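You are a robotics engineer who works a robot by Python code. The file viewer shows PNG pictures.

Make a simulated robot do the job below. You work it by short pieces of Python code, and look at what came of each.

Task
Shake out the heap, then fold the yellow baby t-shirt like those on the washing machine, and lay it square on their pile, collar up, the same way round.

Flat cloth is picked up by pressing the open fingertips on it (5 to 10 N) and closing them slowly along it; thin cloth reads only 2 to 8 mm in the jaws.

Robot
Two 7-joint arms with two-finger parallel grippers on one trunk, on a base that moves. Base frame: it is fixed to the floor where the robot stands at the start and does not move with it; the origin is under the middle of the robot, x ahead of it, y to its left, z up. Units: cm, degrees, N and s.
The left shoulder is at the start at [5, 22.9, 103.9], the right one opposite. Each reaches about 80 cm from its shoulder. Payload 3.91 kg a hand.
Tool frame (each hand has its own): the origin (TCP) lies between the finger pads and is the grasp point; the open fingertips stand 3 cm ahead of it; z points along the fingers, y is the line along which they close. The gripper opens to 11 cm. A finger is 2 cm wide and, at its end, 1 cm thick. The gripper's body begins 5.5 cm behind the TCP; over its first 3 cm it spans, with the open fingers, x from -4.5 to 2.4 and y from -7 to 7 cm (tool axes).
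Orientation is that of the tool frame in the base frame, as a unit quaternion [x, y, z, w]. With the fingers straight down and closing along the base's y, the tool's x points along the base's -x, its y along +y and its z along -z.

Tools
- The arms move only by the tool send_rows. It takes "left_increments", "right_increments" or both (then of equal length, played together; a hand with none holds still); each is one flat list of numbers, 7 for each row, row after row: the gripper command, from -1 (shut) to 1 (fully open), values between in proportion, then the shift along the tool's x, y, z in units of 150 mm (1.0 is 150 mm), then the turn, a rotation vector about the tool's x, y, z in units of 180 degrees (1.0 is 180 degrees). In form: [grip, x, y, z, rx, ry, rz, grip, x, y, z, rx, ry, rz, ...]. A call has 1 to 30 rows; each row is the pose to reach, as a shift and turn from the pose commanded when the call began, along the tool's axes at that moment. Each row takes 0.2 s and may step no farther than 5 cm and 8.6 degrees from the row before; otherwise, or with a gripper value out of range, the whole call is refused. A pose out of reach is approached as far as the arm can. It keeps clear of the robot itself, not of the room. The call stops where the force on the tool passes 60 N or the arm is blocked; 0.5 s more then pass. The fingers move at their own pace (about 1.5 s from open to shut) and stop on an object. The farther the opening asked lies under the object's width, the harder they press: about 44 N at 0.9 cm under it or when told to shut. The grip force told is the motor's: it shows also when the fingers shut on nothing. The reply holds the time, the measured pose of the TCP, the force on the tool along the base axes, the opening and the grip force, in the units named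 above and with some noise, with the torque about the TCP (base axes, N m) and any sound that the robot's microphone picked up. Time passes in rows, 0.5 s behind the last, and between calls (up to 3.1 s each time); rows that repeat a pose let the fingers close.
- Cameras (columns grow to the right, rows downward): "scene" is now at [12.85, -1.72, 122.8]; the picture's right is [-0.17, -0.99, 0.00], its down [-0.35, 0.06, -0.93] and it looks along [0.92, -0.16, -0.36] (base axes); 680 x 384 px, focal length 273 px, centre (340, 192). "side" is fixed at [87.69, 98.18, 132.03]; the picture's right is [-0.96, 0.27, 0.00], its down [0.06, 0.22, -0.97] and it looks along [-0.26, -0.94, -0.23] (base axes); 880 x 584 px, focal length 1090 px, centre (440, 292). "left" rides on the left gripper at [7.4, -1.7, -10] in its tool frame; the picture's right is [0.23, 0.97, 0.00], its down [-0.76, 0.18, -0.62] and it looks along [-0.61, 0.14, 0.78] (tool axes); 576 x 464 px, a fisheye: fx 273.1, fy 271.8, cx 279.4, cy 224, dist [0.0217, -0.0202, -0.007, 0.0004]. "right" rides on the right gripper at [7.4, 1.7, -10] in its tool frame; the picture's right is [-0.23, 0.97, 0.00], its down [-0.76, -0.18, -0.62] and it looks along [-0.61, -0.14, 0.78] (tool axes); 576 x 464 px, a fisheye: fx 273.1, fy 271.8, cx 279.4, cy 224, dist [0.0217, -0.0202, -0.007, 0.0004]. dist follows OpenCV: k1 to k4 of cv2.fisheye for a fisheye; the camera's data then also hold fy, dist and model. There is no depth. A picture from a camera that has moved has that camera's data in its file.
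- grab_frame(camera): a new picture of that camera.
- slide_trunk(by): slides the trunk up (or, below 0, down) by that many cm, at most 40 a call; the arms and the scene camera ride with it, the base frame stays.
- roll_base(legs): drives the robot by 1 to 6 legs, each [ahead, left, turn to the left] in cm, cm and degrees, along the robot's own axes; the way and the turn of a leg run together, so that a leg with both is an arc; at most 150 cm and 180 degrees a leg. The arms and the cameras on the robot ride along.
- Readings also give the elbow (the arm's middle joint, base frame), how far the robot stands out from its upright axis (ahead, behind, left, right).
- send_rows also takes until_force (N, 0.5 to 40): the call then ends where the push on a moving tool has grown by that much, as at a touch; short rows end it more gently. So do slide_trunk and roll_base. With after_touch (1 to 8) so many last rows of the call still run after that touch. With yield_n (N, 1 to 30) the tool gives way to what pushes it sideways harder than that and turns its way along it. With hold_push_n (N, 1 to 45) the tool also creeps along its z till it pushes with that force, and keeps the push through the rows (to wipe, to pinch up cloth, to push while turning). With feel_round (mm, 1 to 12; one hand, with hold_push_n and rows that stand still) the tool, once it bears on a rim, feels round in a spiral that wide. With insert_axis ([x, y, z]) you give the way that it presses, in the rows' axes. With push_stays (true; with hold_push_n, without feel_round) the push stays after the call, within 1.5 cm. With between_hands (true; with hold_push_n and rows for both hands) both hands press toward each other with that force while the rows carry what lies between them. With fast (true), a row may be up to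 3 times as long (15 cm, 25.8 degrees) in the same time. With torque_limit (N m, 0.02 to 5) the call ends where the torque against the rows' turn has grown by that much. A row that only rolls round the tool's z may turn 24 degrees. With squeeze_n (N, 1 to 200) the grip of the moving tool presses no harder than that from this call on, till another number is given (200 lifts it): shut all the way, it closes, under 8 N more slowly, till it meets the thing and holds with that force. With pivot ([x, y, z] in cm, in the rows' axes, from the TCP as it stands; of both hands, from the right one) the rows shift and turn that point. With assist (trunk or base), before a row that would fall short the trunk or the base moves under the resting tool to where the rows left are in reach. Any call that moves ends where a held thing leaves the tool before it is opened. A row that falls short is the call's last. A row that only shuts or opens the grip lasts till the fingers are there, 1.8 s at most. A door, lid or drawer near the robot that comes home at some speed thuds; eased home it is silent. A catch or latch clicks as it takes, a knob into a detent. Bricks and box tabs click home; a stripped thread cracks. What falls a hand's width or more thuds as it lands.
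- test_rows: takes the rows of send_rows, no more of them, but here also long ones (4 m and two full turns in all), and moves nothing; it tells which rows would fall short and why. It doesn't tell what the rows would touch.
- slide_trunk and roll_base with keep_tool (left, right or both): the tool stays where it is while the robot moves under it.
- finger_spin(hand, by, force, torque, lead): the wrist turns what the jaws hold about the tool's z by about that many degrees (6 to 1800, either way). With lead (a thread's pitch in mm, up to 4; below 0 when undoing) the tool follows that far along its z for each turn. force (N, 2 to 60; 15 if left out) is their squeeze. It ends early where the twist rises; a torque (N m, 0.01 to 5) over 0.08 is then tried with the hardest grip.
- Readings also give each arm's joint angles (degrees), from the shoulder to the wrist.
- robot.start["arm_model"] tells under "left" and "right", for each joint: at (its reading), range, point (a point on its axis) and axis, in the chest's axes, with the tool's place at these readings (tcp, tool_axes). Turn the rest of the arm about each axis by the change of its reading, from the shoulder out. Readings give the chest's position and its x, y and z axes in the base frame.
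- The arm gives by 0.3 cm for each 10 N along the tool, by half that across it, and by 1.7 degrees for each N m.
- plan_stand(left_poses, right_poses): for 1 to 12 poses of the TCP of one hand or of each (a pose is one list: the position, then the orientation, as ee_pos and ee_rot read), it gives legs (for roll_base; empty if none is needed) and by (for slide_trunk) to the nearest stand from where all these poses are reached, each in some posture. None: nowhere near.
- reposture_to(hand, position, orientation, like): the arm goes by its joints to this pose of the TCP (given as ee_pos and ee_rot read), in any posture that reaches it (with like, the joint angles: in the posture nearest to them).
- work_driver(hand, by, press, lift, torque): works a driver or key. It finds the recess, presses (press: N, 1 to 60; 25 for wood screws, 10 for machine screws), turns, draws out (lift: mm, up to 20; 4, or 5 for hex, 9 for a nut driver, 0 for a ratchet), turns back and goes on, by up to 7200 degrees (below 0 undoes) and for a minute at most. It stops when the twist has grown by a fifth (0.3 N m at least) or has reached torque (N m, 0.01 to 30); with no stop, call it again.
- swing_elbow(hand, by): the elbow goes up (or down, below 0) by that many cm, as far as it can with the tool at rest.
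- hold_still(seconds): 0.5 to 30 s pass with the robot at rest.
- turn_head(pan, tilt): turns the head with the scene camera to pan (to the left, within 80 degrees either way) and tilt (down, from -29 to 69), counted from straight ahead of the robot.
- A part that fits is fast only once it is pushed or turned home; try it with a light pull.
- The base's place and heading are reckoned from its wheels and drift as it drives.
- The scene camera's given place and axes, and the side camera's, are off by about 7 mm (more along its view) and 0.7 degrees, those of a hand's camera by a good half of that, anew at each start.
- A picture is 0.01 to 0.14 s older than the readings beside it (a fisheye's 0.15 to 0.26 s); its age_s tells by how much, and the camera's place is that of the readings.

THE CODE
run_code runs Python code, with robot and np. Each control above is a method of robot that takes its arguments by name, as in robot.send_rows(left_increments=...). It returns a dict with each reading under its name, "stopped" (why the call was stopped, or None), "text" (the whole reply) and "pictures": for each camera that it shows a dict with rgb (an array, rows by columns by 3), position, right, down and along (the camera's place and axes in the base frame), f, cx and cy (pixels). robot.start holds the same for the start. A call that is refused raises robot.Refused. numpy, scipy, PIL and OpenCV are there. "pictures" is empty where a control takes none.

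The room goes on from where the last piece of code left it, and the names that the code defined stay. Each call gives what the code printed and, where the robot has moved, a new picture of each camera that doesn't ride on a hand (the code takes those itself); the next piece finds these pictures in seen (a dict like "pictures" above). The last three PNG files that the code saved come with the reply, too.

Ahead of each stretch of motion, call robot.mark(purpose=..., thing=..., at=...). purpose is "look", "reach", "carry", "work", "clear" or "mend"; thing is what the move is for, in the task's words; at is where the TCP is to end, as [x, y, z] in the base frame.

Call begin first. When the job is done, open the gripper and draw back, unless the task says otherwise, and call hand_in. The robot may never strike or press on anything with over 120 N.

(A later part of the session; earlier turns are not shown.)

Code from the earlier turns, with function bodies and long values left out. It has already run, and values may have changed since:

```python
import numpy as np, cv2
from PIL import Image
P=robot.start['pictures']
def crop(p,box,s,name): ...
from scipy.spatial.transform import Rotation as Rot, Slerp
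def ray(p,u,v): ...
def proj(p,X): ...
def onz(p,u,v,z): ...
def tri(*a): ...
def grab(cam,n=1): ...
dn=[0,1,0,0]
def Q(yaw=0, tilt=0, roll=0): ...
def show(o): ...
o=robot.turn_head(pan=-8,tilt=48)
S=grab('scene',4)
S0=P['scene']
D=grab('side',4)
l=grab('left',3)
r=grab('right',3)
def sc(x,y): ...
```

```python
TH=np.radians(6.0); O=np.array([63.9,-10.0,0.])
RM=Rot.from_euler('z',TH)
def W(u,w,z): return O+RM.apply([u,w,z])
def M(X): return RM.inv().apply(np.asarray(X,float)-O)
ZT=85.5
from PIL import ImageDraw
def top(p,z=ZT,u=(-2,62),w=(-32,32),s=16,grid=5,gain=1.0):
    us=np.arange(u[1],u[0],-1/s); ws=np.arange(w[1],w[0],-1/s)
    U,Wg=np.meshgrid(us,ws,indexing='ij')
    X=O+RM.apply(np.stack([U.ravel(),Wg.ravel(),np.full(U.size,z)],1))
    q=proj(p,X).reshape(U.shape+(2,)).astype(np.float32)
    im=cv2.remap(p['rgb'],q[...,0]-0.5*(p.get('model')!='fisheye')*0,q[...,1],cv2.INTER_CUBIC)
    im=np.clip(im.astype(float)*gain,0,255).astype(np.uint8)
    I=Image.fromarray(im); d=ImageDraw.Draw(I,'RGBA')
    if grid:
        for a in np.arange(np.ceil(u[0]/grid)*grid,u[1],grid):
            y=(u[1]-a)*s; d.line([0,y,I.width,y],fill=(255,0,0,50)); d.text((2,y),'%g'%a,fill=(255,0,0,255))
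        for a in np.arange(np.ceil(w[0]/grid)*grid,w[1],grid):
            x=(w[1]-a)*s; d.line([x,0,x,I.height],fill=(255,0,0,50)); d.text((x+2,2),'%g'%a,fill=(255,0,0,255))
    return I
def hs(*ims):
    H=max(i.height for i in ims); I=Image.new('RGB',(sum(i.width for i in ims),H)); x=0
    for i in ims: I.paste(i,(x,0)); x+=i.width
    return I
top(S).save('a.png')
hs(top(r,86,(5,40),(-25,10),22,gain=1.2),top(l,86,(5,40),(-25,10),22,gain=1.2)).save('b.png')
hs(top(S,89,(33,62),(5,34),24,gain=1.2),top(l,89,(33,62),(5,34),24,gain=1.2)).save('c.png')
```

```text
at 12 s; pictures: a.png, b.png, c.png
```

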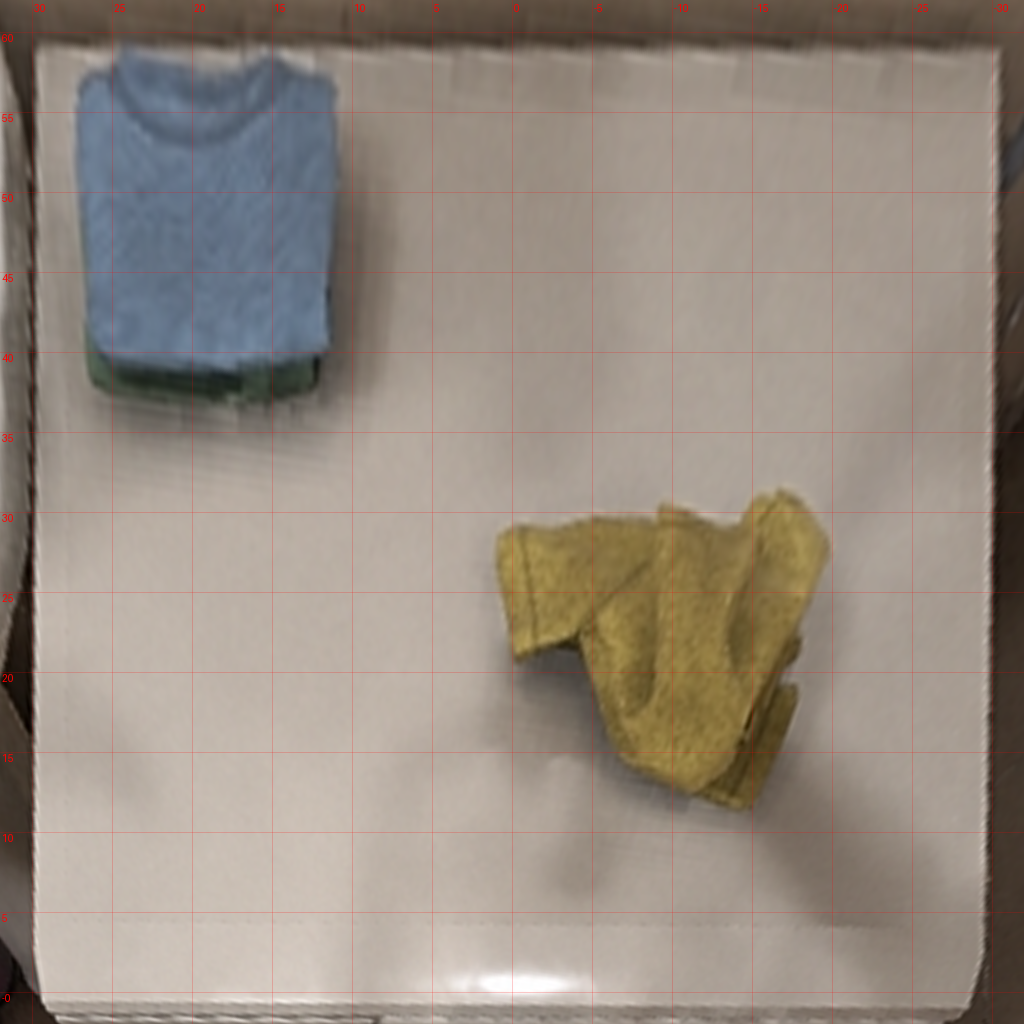

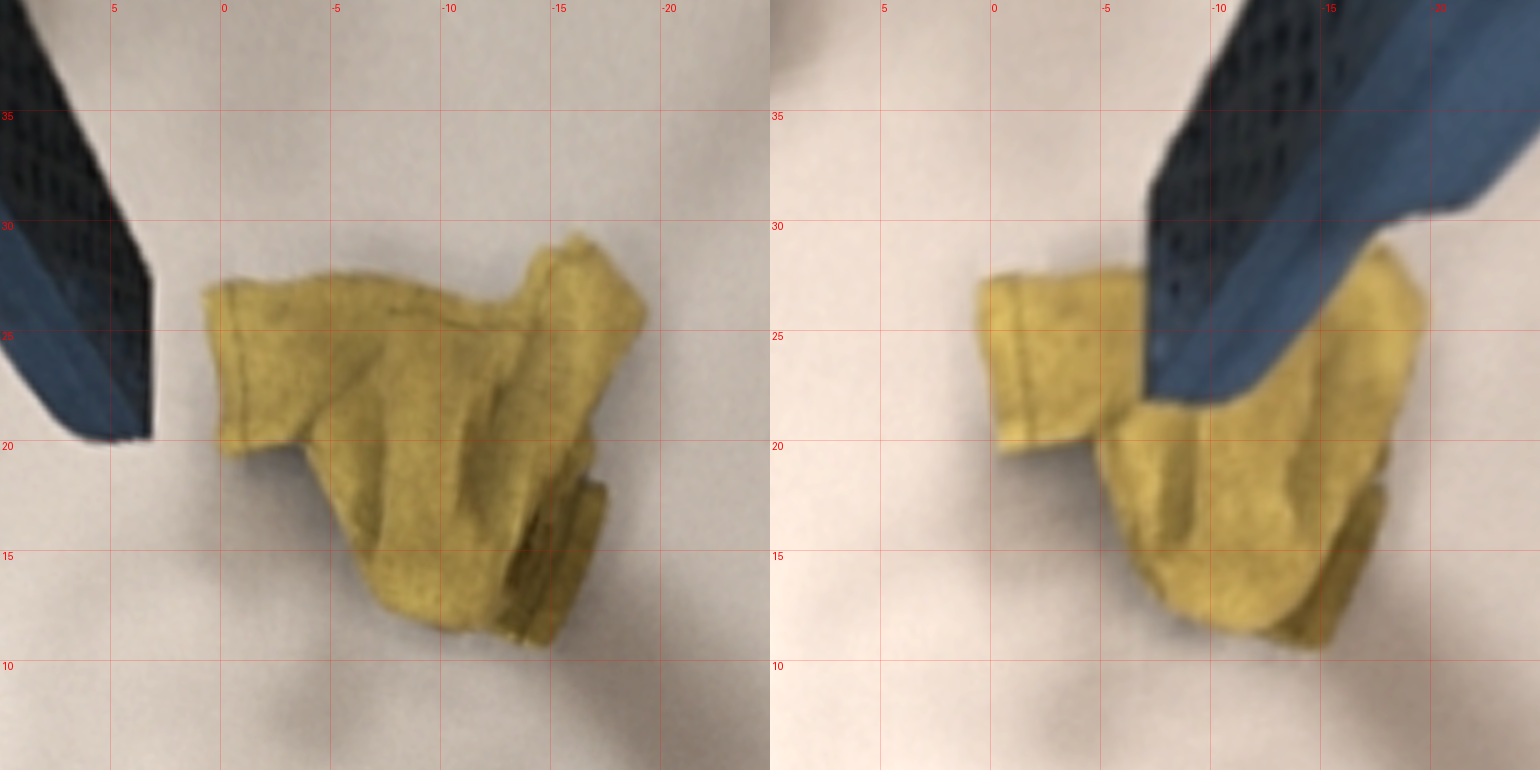

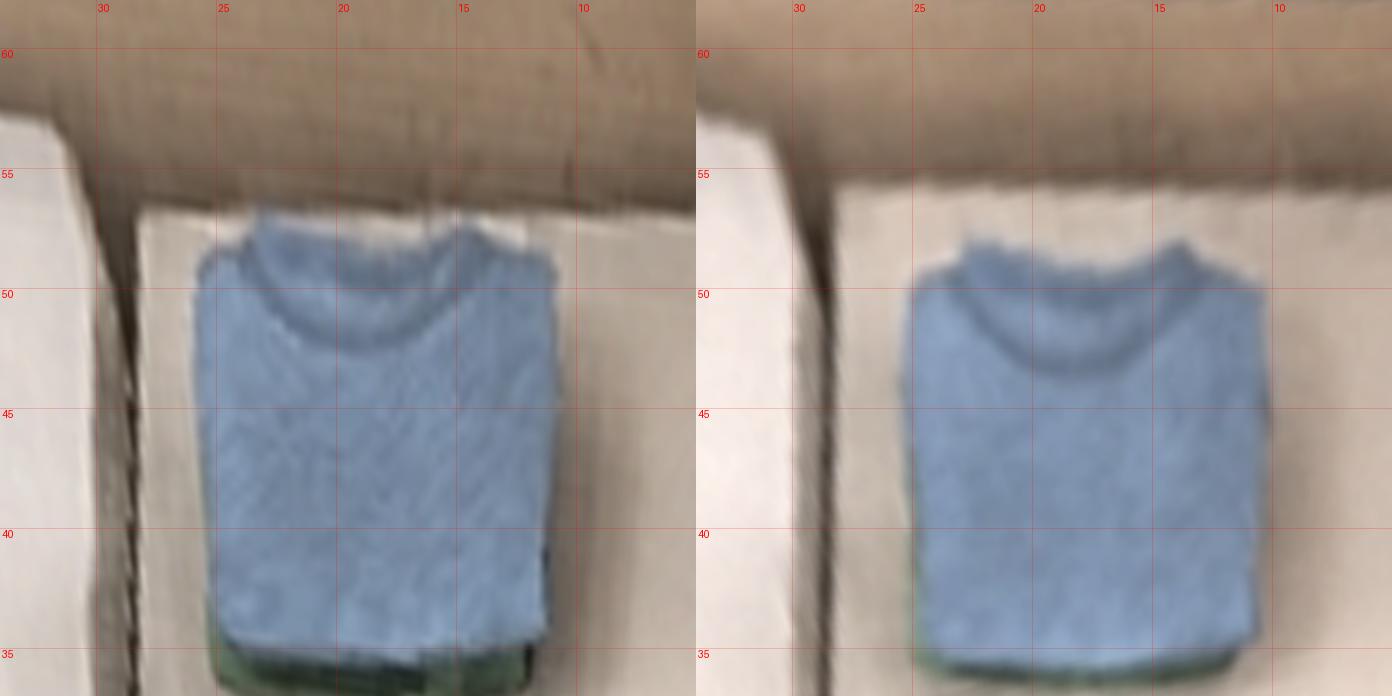

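```python
from scipy.interpolate import CubicSpline, PchipInterpolator
from scipy.optimize import least_squares
AM=robot.start['arm_model']
last=o
R0=Rot.from_quat([0,1,0,0])
def G(yaw=0,tilt=0,tdir=0):
    """fingers down with yaw (machine frame), then fingertips leaned by tilt toward the direction tdir"""
    a=np.radians(tdir); ax=np.array([np.sin(a),-np.cos(a),0])
    return RM*Rot.from_rotvec(ax*np.radians(tilt))*Rot.from_euler('z',yaw,degrees=True)*R0
def tip2tcp(u,w,z,R): return W(u,w,z)-R.apply([0,0,3.0])
def cur(h): return np.array(last[h+'_ee_pos'],float),Rot.from_quat(last[h+'_ee_rot'])
def tip(h):
    p,R=cur(h); return M(p+R.apply([0,0,3.]))
GR={'left':11.,'right':11.}
def g2c(wd): return float(np.clip(wd/5.5-1,-1,1))
def fk(h,q,chest=None):
    m=AM[h]; R=Rot.identity(); t=np.zeros(3); pts=[]
    for i in range(7):
        pt=np.array(m['point'][i]); pts.append(R.apply(pt)+t)
        ax=np.array(m['axis'][i]); ax=ax/np.linalg.norm(ax)
        Ri=Rot.from_rotvec(ax*np.radians(q[i]-m['at'][i]))
        t=t+R.apply(pt-Ri.apply(pt)); R=R*Ri
    p=R.apply(m['tcp'])+t; Rt=R*Rot.from_matrix(np.array(m['tool_axes']).T)
    cp,cR=chest if chest else (np.array(last['chest position']),Rot.from_matrix(np.array(last['chest axes']).T))
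    return cp+cR.apply(p),cR*Rt,cp+cR.apply(np.array(pts))
def ik(h,p,R,q0=None,chest=None,wq=0.002):
    q0=np.array(last[h+'_joint angles'] if q0 is None else q0,float); rg=np.array(AM[h]['range'])
    def f(q):
        a,b,_=fk(h,q,chest); return np.r_[a-p,(b*R.inv()).as_rotvec()*30,wq*(q-q0)]
    s=least_squares(f,np.clip(q0,rg[:,0]+1,rg[:,1]-1),bounds=(rg[:,0]+.5,rg[:,1]-.5),max_nfev=60)
    return s.x,float(np.linalg.norm(s.fun[:6])),fk(h,s.x,chest)[2]
def path(h,wps,n,ease=True,ts=None,start=None):
    """wps: list of (tip(u,w,z) in machine frame, R, opening cm). returns n poses"""
    p0,Rs=start[:2] if start else cur(h); g0=start[2] if start else GR[h]
    T=[M(p0+Rs.apply([0,0,3.]))]+[np.array(w[0],float) for w in wps]; Rr=[Rs]+[w[1] for w in wps]; gs=[g0]+[w[2] for w in wps]
    if ts is None:
        d=[max(np.linalg.norm(T[i+1]-T[i])/5,(Rr[i+1]*Rr[i].inv()).magnitude()/np.radians(8.6),0.05) for i in range(len(wps))]
        k=np.r_[0,np.cumsum(d)]/sum(d)
    else: k=np.r_[0,ts]
    s=np.arange(1,n+1)/n
    if ease:
        a=0.2; v=1/(1-a)
        s=np.where(s<a,v*s*s/(2*a),np.where(s>1-a,1-v*(1-s)**2/(2*a),v*(s-a/2)))
    s=np.clip(s,0,1); k[-1]=1
    X=PchipInterpolator(k,np.array(T))(s); Rn=Slerp(k,Rot.concatenate(Rr))(s); g=np.interp(s,k,gs)
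    return [(tip2tcp(*X[i],Rn[i]),Rn[i],g[i]) for i in range(n)]
def rows(h,poses):
    p0,Rs=cur(h); out=[]
    for p,R,g in poses:
        out+=[g2c(g)]+list(Rs.inv().apply(p-p0)/15)+list((Rs.inv()*R).as_rotvec()/np.pi)
    return [float(x) for x in out]
def steps(h,poses):
    p0,Rs=cur(h); a=b=0
    for p,R,g in poses:
        a=max(a,np.linalg.norm(p-p0)); b=max(b,np.degrees((R*Rs.inv()).magnitude())); p0,Rs=p,R
    return round(a,1),round(b,1)
def kw_(L,R):
    kw={}
    if L: kw['left_increments']=rows('left',L)
    if R: kw['right_increments']=rows('right',R)
    return kw
def test(L=None,R=None):
    print('steps',L and steps('left',L),R and steps('right',R)); print(robot.test_rows(**kw_(L,R))['text'])
def rep(o):
    print('t',o['clock'],'stopped:',o['stopped'])
    for h in ('left','right'):
        print(h,'tip',tip(h),'F',o[h+'_ft_force'],'w',o[h+'_gripper_width'],o[h+'_grip_force'],'elbow',M(o[h+'_elbow']),'q',o[h+'_joint angles'])
    known=('clock','left_','right_','trunk travel','robot x','stands out','chest','head pan')
    print('chest',M(o['chest position']),o['stands out'],[x for x in o['text'].split('\n') if not x.startswith(known)])
def go(L=None,R=None,**k):
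    global last
    o=robot.send_rows(**kw_(L,R),**k); last=o
    if L: GR['left']=L[-1][2]
    if R: GR['right']=R[-1][2]
    rep(o); return o
def sim(h,poses,every=3):
    q=None
    for i,(p,R,g) in enumerate(poses):
        if i%every==every-1 or i==len(poses)-1:
            q,e,pts=ik(h,p,R,q); print(h,i,'err %.2f'%e,q.round(0),'elbow',M(pts[3]),'wrist',M(pts[5]))
rep(last)
print(fk('left',last['left_joint angles'])[0],last['left_ee_pos'])
GL=G(-60,30,-60); GRr=G(-110,0,0)
print(GL.apply(np.eye(3)))
Lp=path('left',[((24,2,100),GL,5.),((26.3,-2,85.5),GL,5.)],18)
Rp=path('right',[((16,-16,100),GRr,5.),((16.5,-16,85.5),GRr,5.)],18)
test(Lp,Rp); sim('left',Lp); sim('right',Rp)
```

```text
t 11.9 stopped: None
left tip [ -0.63  14.51 134.11] F [-0.3, 0.3, -0.1] w 11.0 0.0 elbow [-16.04  38.68 146.8 ] q [153.5, 15.1, -109.6, 77.4, 148.7, -104.6, 59.1]
right tip [  3.24 -13.61 123.7 ] F [-0.4, 0.0, 0.1] w 11.0 0.1 elbow [-18.23 -33.77 139.61] q [150.1, 44.5, -121.0, 99.3, -48.5, 99.3, -133.6]
chest [-35.4    9.7  119.87] [44.0, 30.0, 36.0, 50.0] ['stops so far: 1']
[ 61.78   4.43 137.15] [61.74, 4.37, 137.11]
[[-0.51  0.7  -0.5 ]
 [ 0.81  0.59 -0.  ]
 [ 0.29 -0.4  -0.87]]
steps (np.float64(4.3), np.float64(6.1)) (np.float64(5.0), np.float64(9.4))
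every row is in reach
left 2 err 0.00 [ 148.   14. -110.   78.  143.  -97.   52.] elbow [-13.55  38.28 145.44] wrist [  2.37  13.81 152.64]
left 5 err 0.00 [ 135.   12. -112.   78.  131.  -80.   35.] elbow [ -8.16  37.3  141.19] wrist [  8.84  12.59 143.41]
left 8 err 0.00 [ 121.   10. -113.   76.  121.  -62.   18.] elbow [ -3.47  36.21 135.2 ] wrist [ 14.12  11.95 132.72]
left 11 err 0.00 [ 105.    8. -114.   69.  115.  -48.   -3.] elbow [ -0.16  34.72 127.3 ] wrist [ 18.    11.59 121.04]
left 14 err 0.00 [  90.   -2. -114.   51.  113.  -42.  -14.] elbow [  0.67  29.64 118.88] wrist [ 20.33   8.86 109.63]
left 17 err 0.00 [  82.   -8. -114.   39.  114.  -41.  -20.] elbow [ -0.22  26.51 114.66] wrist [ 20.8    7.53 104.55]
right 2 err 0.00 [ 149.   42. -124.   95.  -49.   98. -126.] elbow [-17.34 -32.92 139.93] wrist [  5.46 -14.1  145.34]
right 5 err 0.00 [ 145.   38. -130.   90.  -50.   91. -104.] elbow [-15.24 -31.38 139.89] wrist [  9.88 -14.99 141.91]
right 8 err 0.00 [ 140.   35. -138.   88.  -50.   81.  -80.] elbow [-12.81 -30.25 138.85] wrist [ 13.24 -15.64 135.45]
right 11 err 0.00 [ 133.   32. -145.   88.  -51.   68.  -54.] elbow [ -9.84 -28.87 136.93] wrist [ 15.39 -15.97 126.89]
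right 14 err 0.00 [ 119.   30. -146.   86.  -57.   55.  -38.] elbow [ -5.86 -28.09 131.45] wrist [ 16.35 -16.01 115.2 ]
right 17 err 0.00 [ 108.   28. -146.   82.  -60.   48.  -37.] elbow [ -3.68 -27.18 126.79] wrist [ 16.49 -16.01 107.5 ]
at 12 s; pictures: scene, side
```

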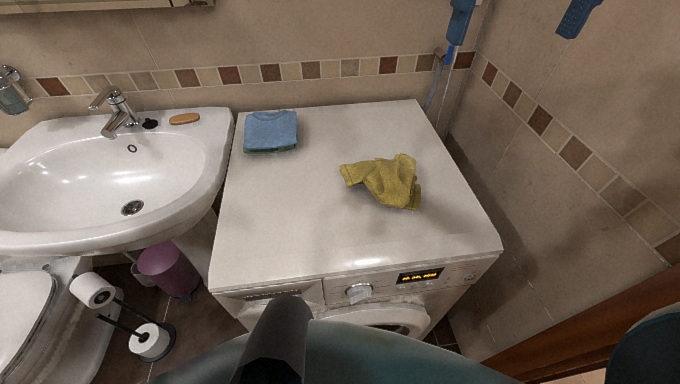

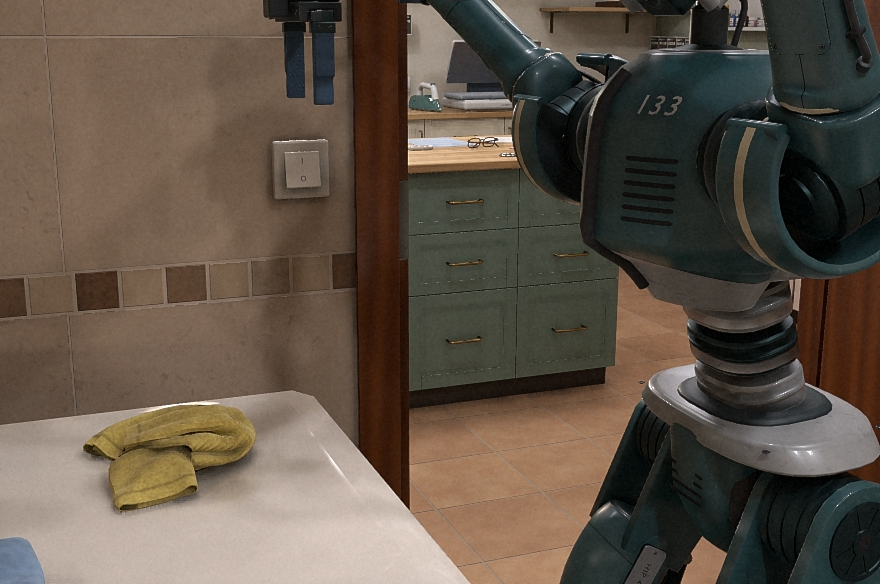

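```python
GRr=G(-110,8,70)
Lp=path('left',[((24.5,1.2,93.5),GL,5.)],18)
Rp=path('right',[((16.8,-17.4,96.5),GRr,5.)],18)
print(steps('left',Lp),steps('right',Rp))
robot.mark(purpose='reach',thing='yellow baby t-shirt',at=[float(x) for x in Lp[-1][0]])
go(Lp,Rp)
l=grab('left',3); r=grab('right',3); D=grab('side',2)
hs(Image.fromarray(l['rgb']).crop((90,20,490,340)).resize((800,640),Image.BICUBIC),Image.fromarray(r['rgb']).crop((90,20,490,340)).resize((800,640),Image.BICUBIC)).save('a.png')
hs(top(l,86,(5,40),(-25,10),22,gain=1.2),top(r,86,(5,40),(-25,10),22,gain=1.2)).save('b.png')
```

```text
(np.float64(3.4), np.float64(4.6)) (np.float64(2.1), np.float64(7.6))
t 16.0 stopped: None
left tip [24.45  1.23 93.49] F [-0.5, 0.0, -0.4] w 4.9 0.0 elbow [  0.78  33.11 121.  ] q [93.5, 4.8, -112.1, 61.6, 108.5, -43.0, -8.2]
right tip [ 16.8  -17.45  96.53] F [-0.3, 0.0, 0.5] w 4.96 0.2 elbow [ -9.27 -34.71 126.79] q [110.8, 46.5, -124.2, 87.6, -69.5, 66.0, -37.9]
chest [-35.41   9.7  119.89] [64.0, 30.0, 31.0, 51.0] ["left joints allow a turn about the tool's z of: [160.0, -200.0]", "right joints allow a turn about the tool's z of: [210.0, -130.0]", 'stops so far: 1']
at 16 s; pictures: scene, side, a.png, b.png
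```

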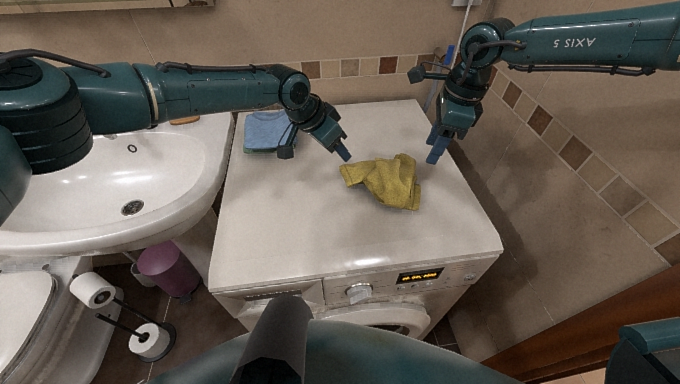

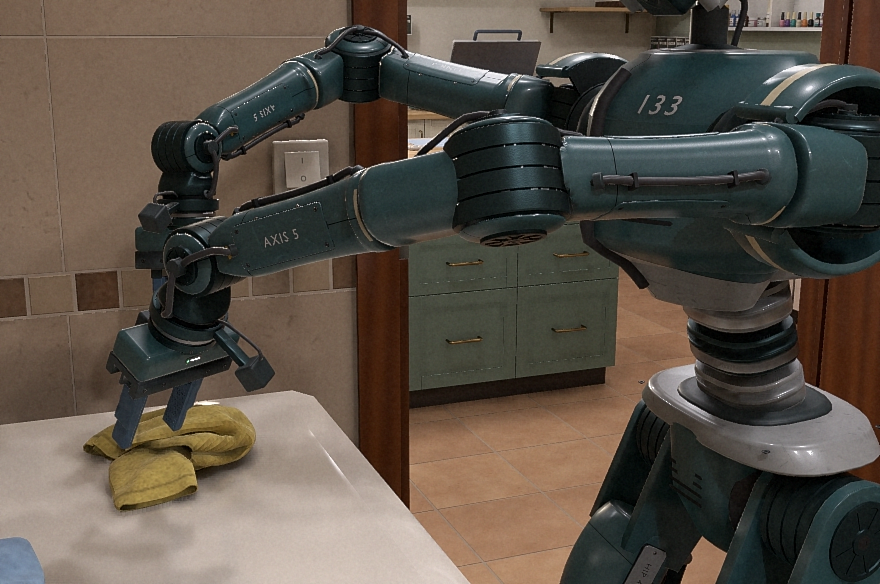

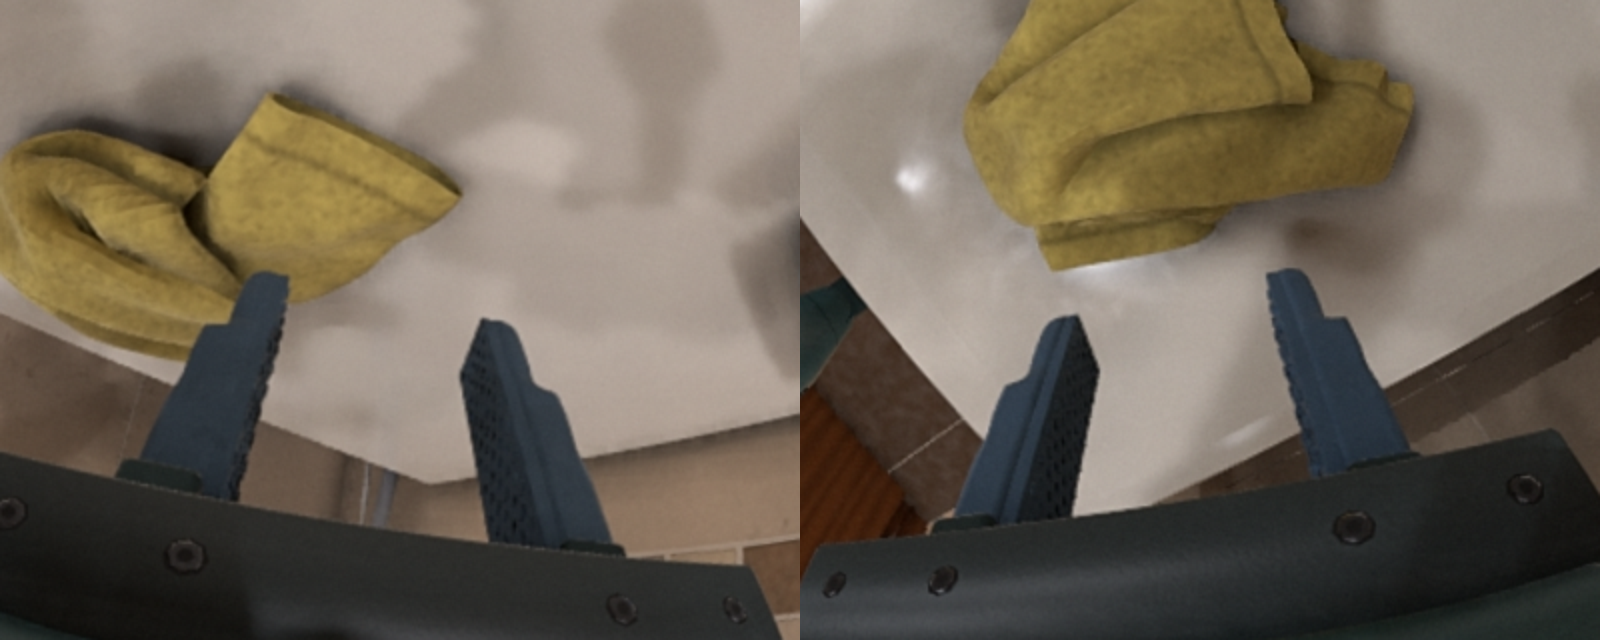

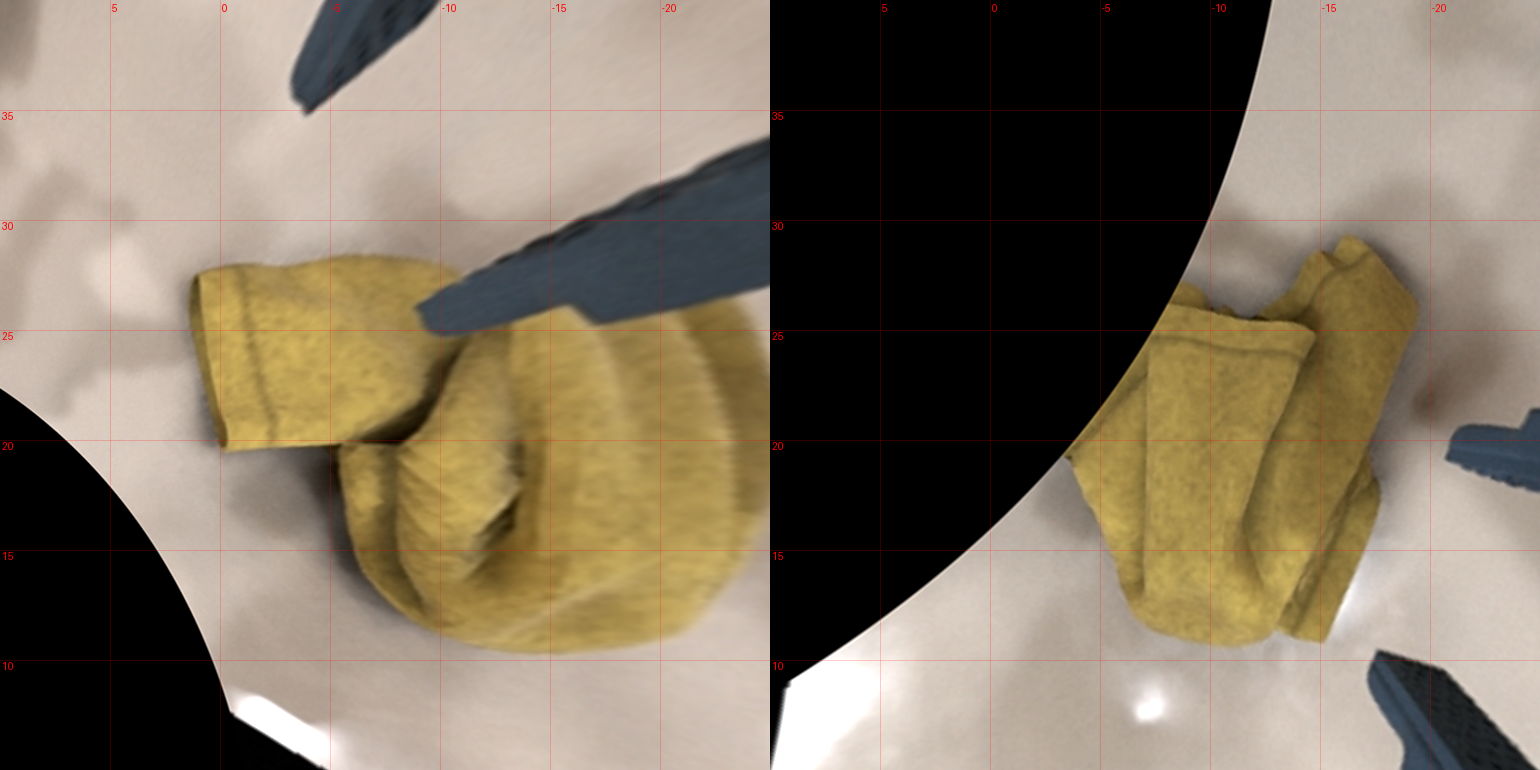

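```python
GRr=G(-110,14,70)
def above(t,R,d):
    z=RM.inv().apply(R.apply([0,0,1.])); return np.array(t,float)-z*d
tl=(26.5,-2.6,85.9); tr=(17.15,-16.3,85.7)
Lp=path('left',[(above(tl,GL,1.0),GL,5.)],9)
Rp=path('right',[(above(tr,GRr,7),GRr,5.),(above(tr,GRr,1.0),GRr,5.)],9)
robot.mark(purpose='reach',thing='yellow baby t-shirt',at=[float(x) for x in Lp[-1][0]])
o=go(Lp,Rp,until_force=8)
def still(h,gs):
    p,R=cur(h); return [(p,R,g) for g in gs]
o=go(still('left',[5]*6),still('right',[5]*6),hold_push_n=7)
def views(name='a.png',n=2):
    global l,r
    l=grab('left',n); r=grab('right',n)
    hs(*[Image.fromarray(p['rgb']).crop((90,20,490,340)).resize((800,640),Image.BICUBIC) for p in (l,r)]).save(name)
views()
```

```text
t 20.7 stopped: None
left tip [26.31 -2.14 86.81] F [-0.2, 0.1, 0.2] w 4.9 0.1 elbow [ -0.05  27.15 114.89] q [81.8, -6.2, -109.3, 40.8, 107.8, -42.6, -17.4]
right tip [ 17.   -16.47  86.69] F [-0.3, -0.3, 0.5] w 4.96 0.0 elbow [ -8.17 -34.64 121.49] q [96.8, 46.4, -122.9, 83.7, -70.6, 52.2, -42.3]
chest [-35.42   9.72 119.89] [65.0, 30.0, 30.0, 51.0] ["left joints allow a turn about the tool's z of: [150.0, -200.0]", "right joints allow a turn about the tool's z of: [220.0, -130.0]", 'stops so far: 1']
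t 22.4 stopped: None
left tip [26.52 -2.56 86.34] F [-0.9, 1.1, 4.9] w 4.9 0.0 elbow [ -0.38  26.18 114.22] q [80.4, -8.0, -108.2, 37.0, 108.3, -43.3, -19.8]
right tip [ 17.12 -16.16  85.31] F [-0.3, -0.4, 2.4] w 4.96 0.0 elbow [ -7.71 -34.19 120.7 ] q [94.7, 45.2, -122.8, 82.2, -70.7, 50.8, -42.6]
chest [-35.51   9.72 119.89] [66.0, 30.0, 30.0, 51.0] ["left joints allow a turn about the tool's z of: [150.0, -200.0]", "right joints allow a turn about the tool's z of: [220.0, -130.0]", 'stops so far: 1']
at 22 s; pictures: scene, side, a.png
```

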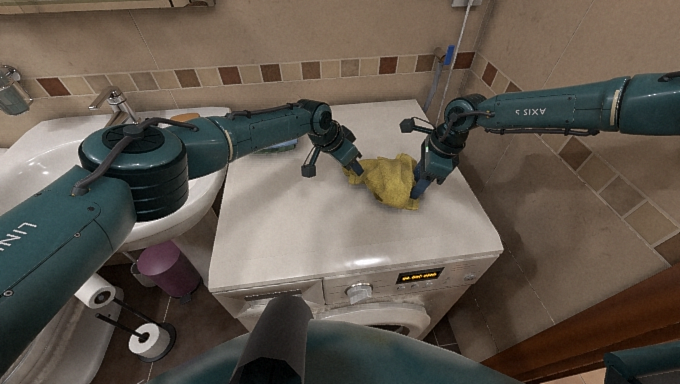

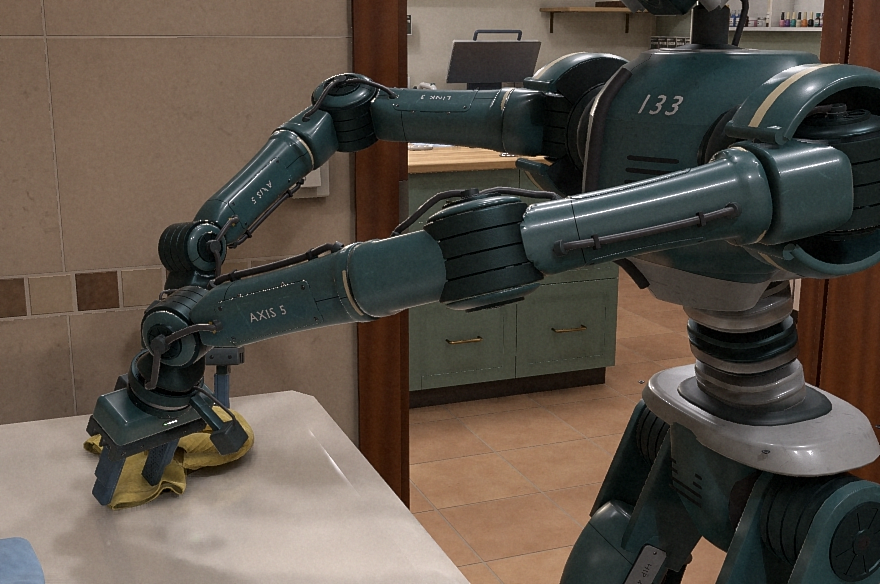

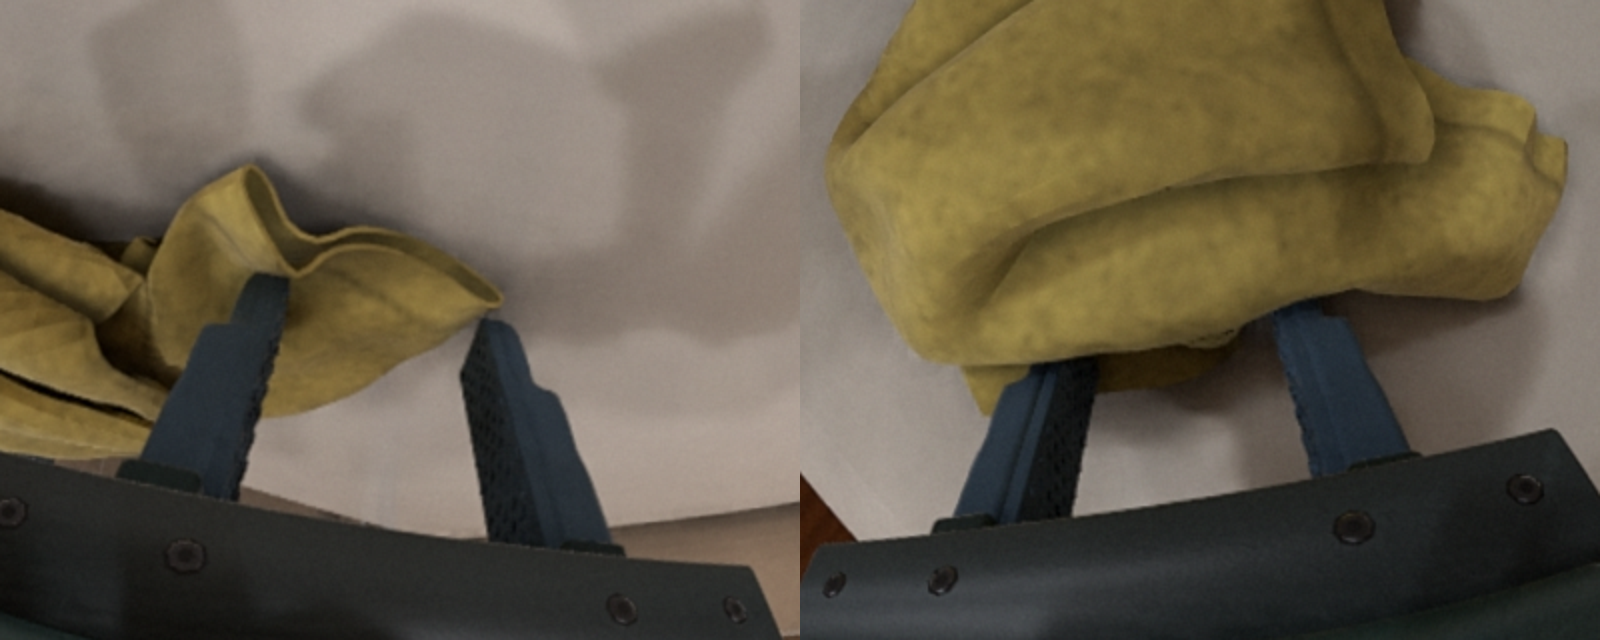

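```python
gs=[5,5,5]+list(np.linspace(5,0,9)[1:])+[0,0]
robot.mark(purpose='work',thing='yellow baby t-shirt',at=[float(x) for x in cur('left')[0]])
o=go(still('left',gs),still('right',gs),hold_push_n=7)
views()
```

```text
t 31.3 stopped: None
left tip [26.58 -2.74 86.27] F [-1.7, -0.3, 7.4] w 0.31 42.8 elbow [ -0.48  25.99 114.02] q [80.0, -8.4, -108.0, 36.4, 107.7, -42.8, -19.8]
right tip [ 17.16 -15.97  85.29] F [-0.8, 0.0, 7.3] w 0.76 8.6 elbow [ -7.61 -34.19 120.6 ] q [94.6, 45.1, -122.7, 82.3, -71.1, 50.4, -42.1]
chest [-35.55   9.76 119.88] [66.0, 30.0, 30.0, 51.0] ["left joints allow a turn about the tool's z of: [150.0, -200.0]", "right joints allow a turn about the tool's z of: [220.0, -130.0]", 'stops so far: 1']
at 31 s; pictures: scene, side, a.png
```

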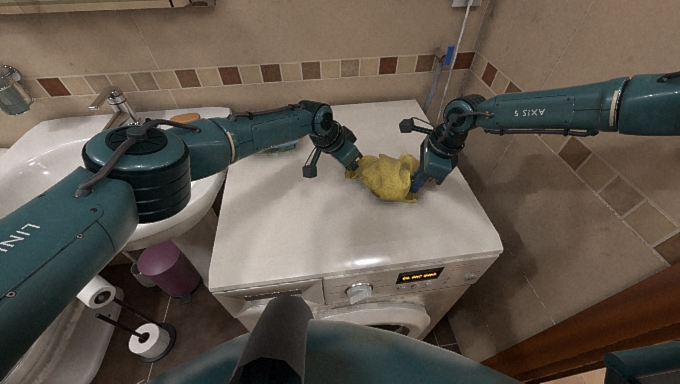

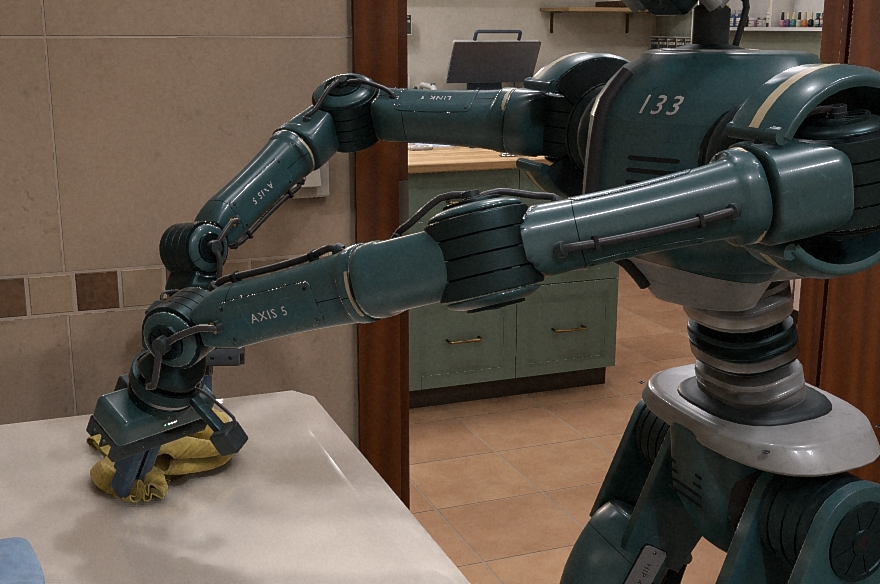

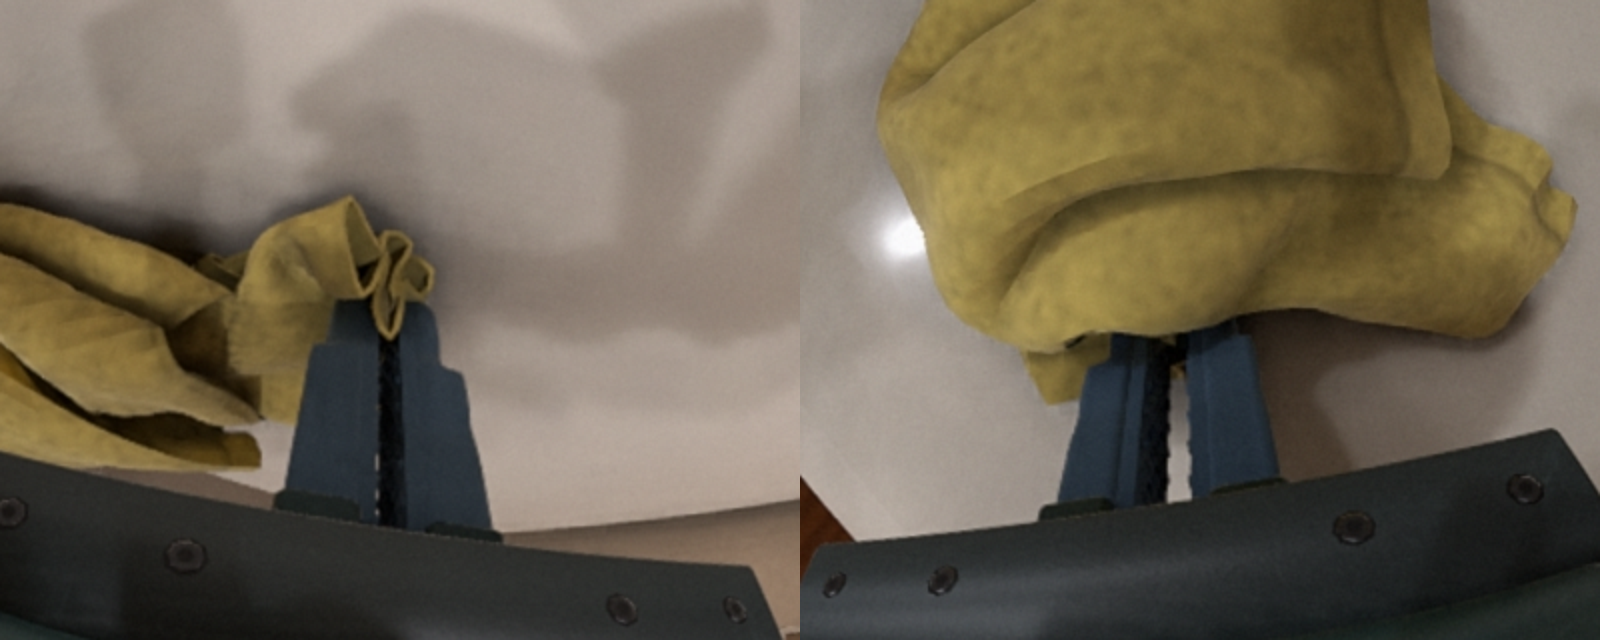

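```python
HL=G(-90,30,-90); HR=G(-90,25,90)
Lp=path('left',[((25,-0.5,93),GL,0),((19,14,120),HL,0)],20)
Rp=path('right',[((17.5,-16,92.5),GRr,0),((19,-12,120),HR,0)],20,ts=None)
test(Lp,Rp)
robot.mark(purpose='work',thing='yellow baby t-shirt',at=[float(x) for x in Lp[-1][0]])
o=go(Lp,Rp)
views()
S=grab('scene',3); crop(S,(220,0,480,240),4,'b.png')
```

```text
steps (np.float64(2.4), np.float64(2.3)) (np.float64(2.2), np.float64(1.8))
every row is in reach
t 35.6 stopped: None
left tip [ 19.25  13.74 119.59] F [0.1, -1.0, -0.2] w 0.31 42.6 elbow [ -2.93  42.94 130.41] q [111.3, 23.5, -90.9, 64.6, 126.0, -84.5, -44.9]
right tip [ 19.11 -12.07 119.65] F [-0.2, 0.3, 0.1] w 0.68 6.0 elbow [ -8.18 -31.03 131.8 ] q [119.2, 38.3, -104.8, 62.5, -48.3, 93.4, -63.5]
chest [-35.42   9.72 119.8 ] [60.0, 30.0, 40.0, 47.0] ["left joints allow a turn about the tool's z of: [130.0, -230.0]", "right joints allow a turn about the tool's z of: [250.0, -110.0]", 'stops so far: 1']
at 37 s; pictures: scene, side, a.png, b.png
```

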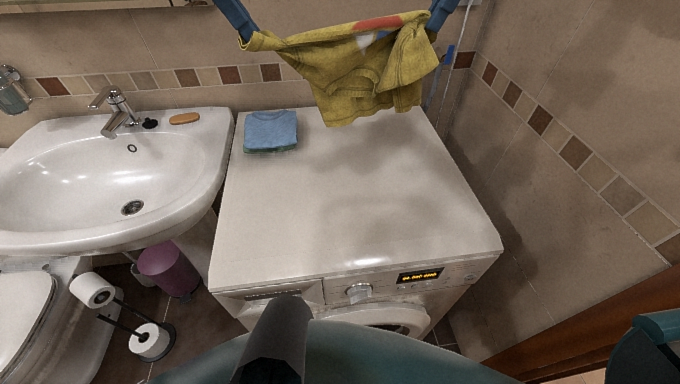

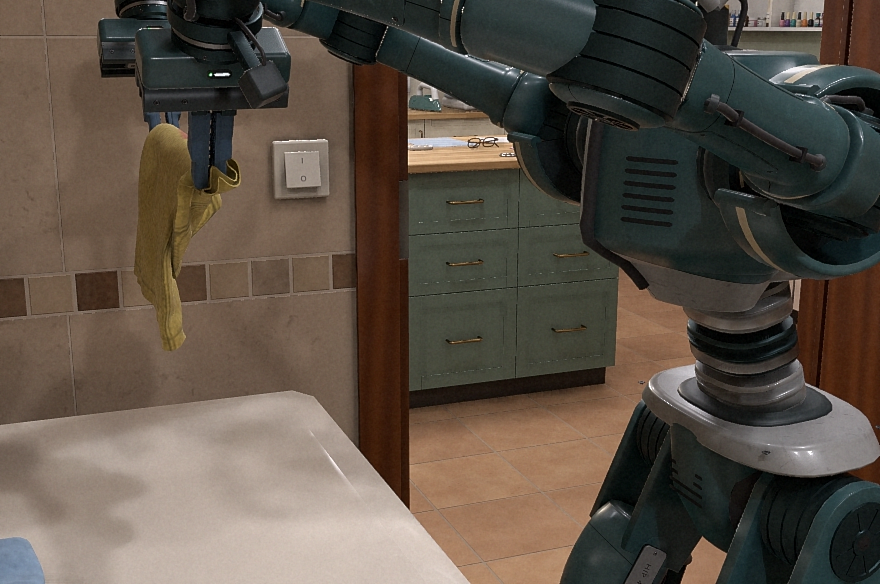

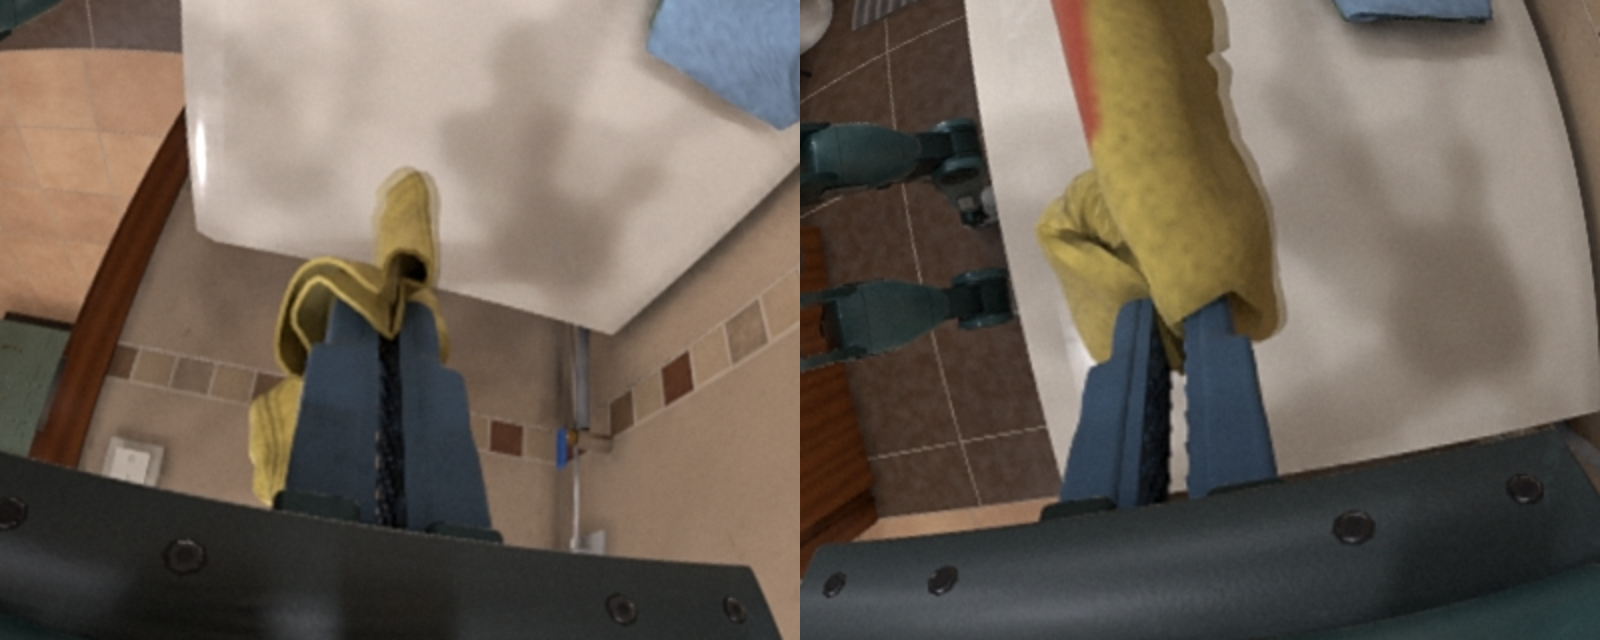

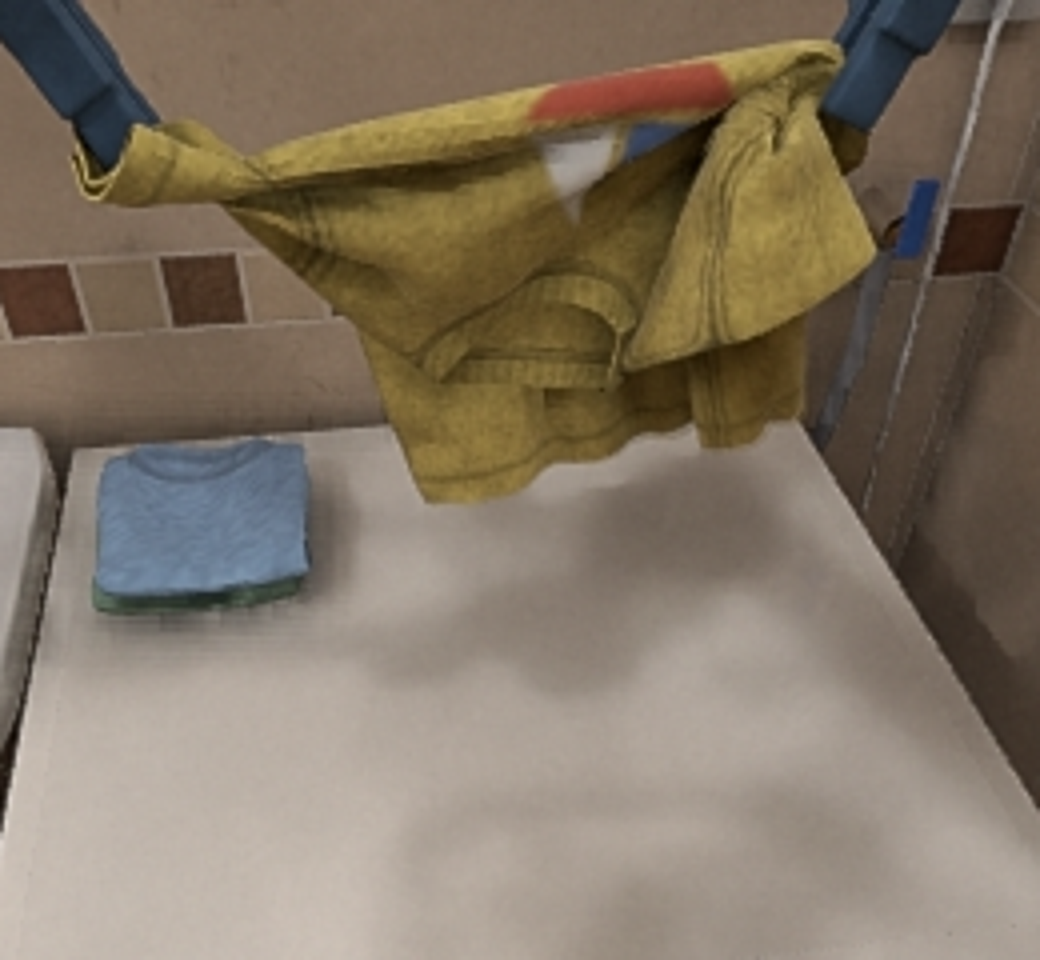

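```python
D=grab('side',2); S=grab('scene',5); r=grab('right',3)
crop(D,(90,90,290,370),4,'a.png'); crop(S,(230,0,470,140),6,'b.png'); crop(r,(150,0,420,260),4,'c.png')
```

```text
at 38 s; pictures: a.png, b.png, c.png
```

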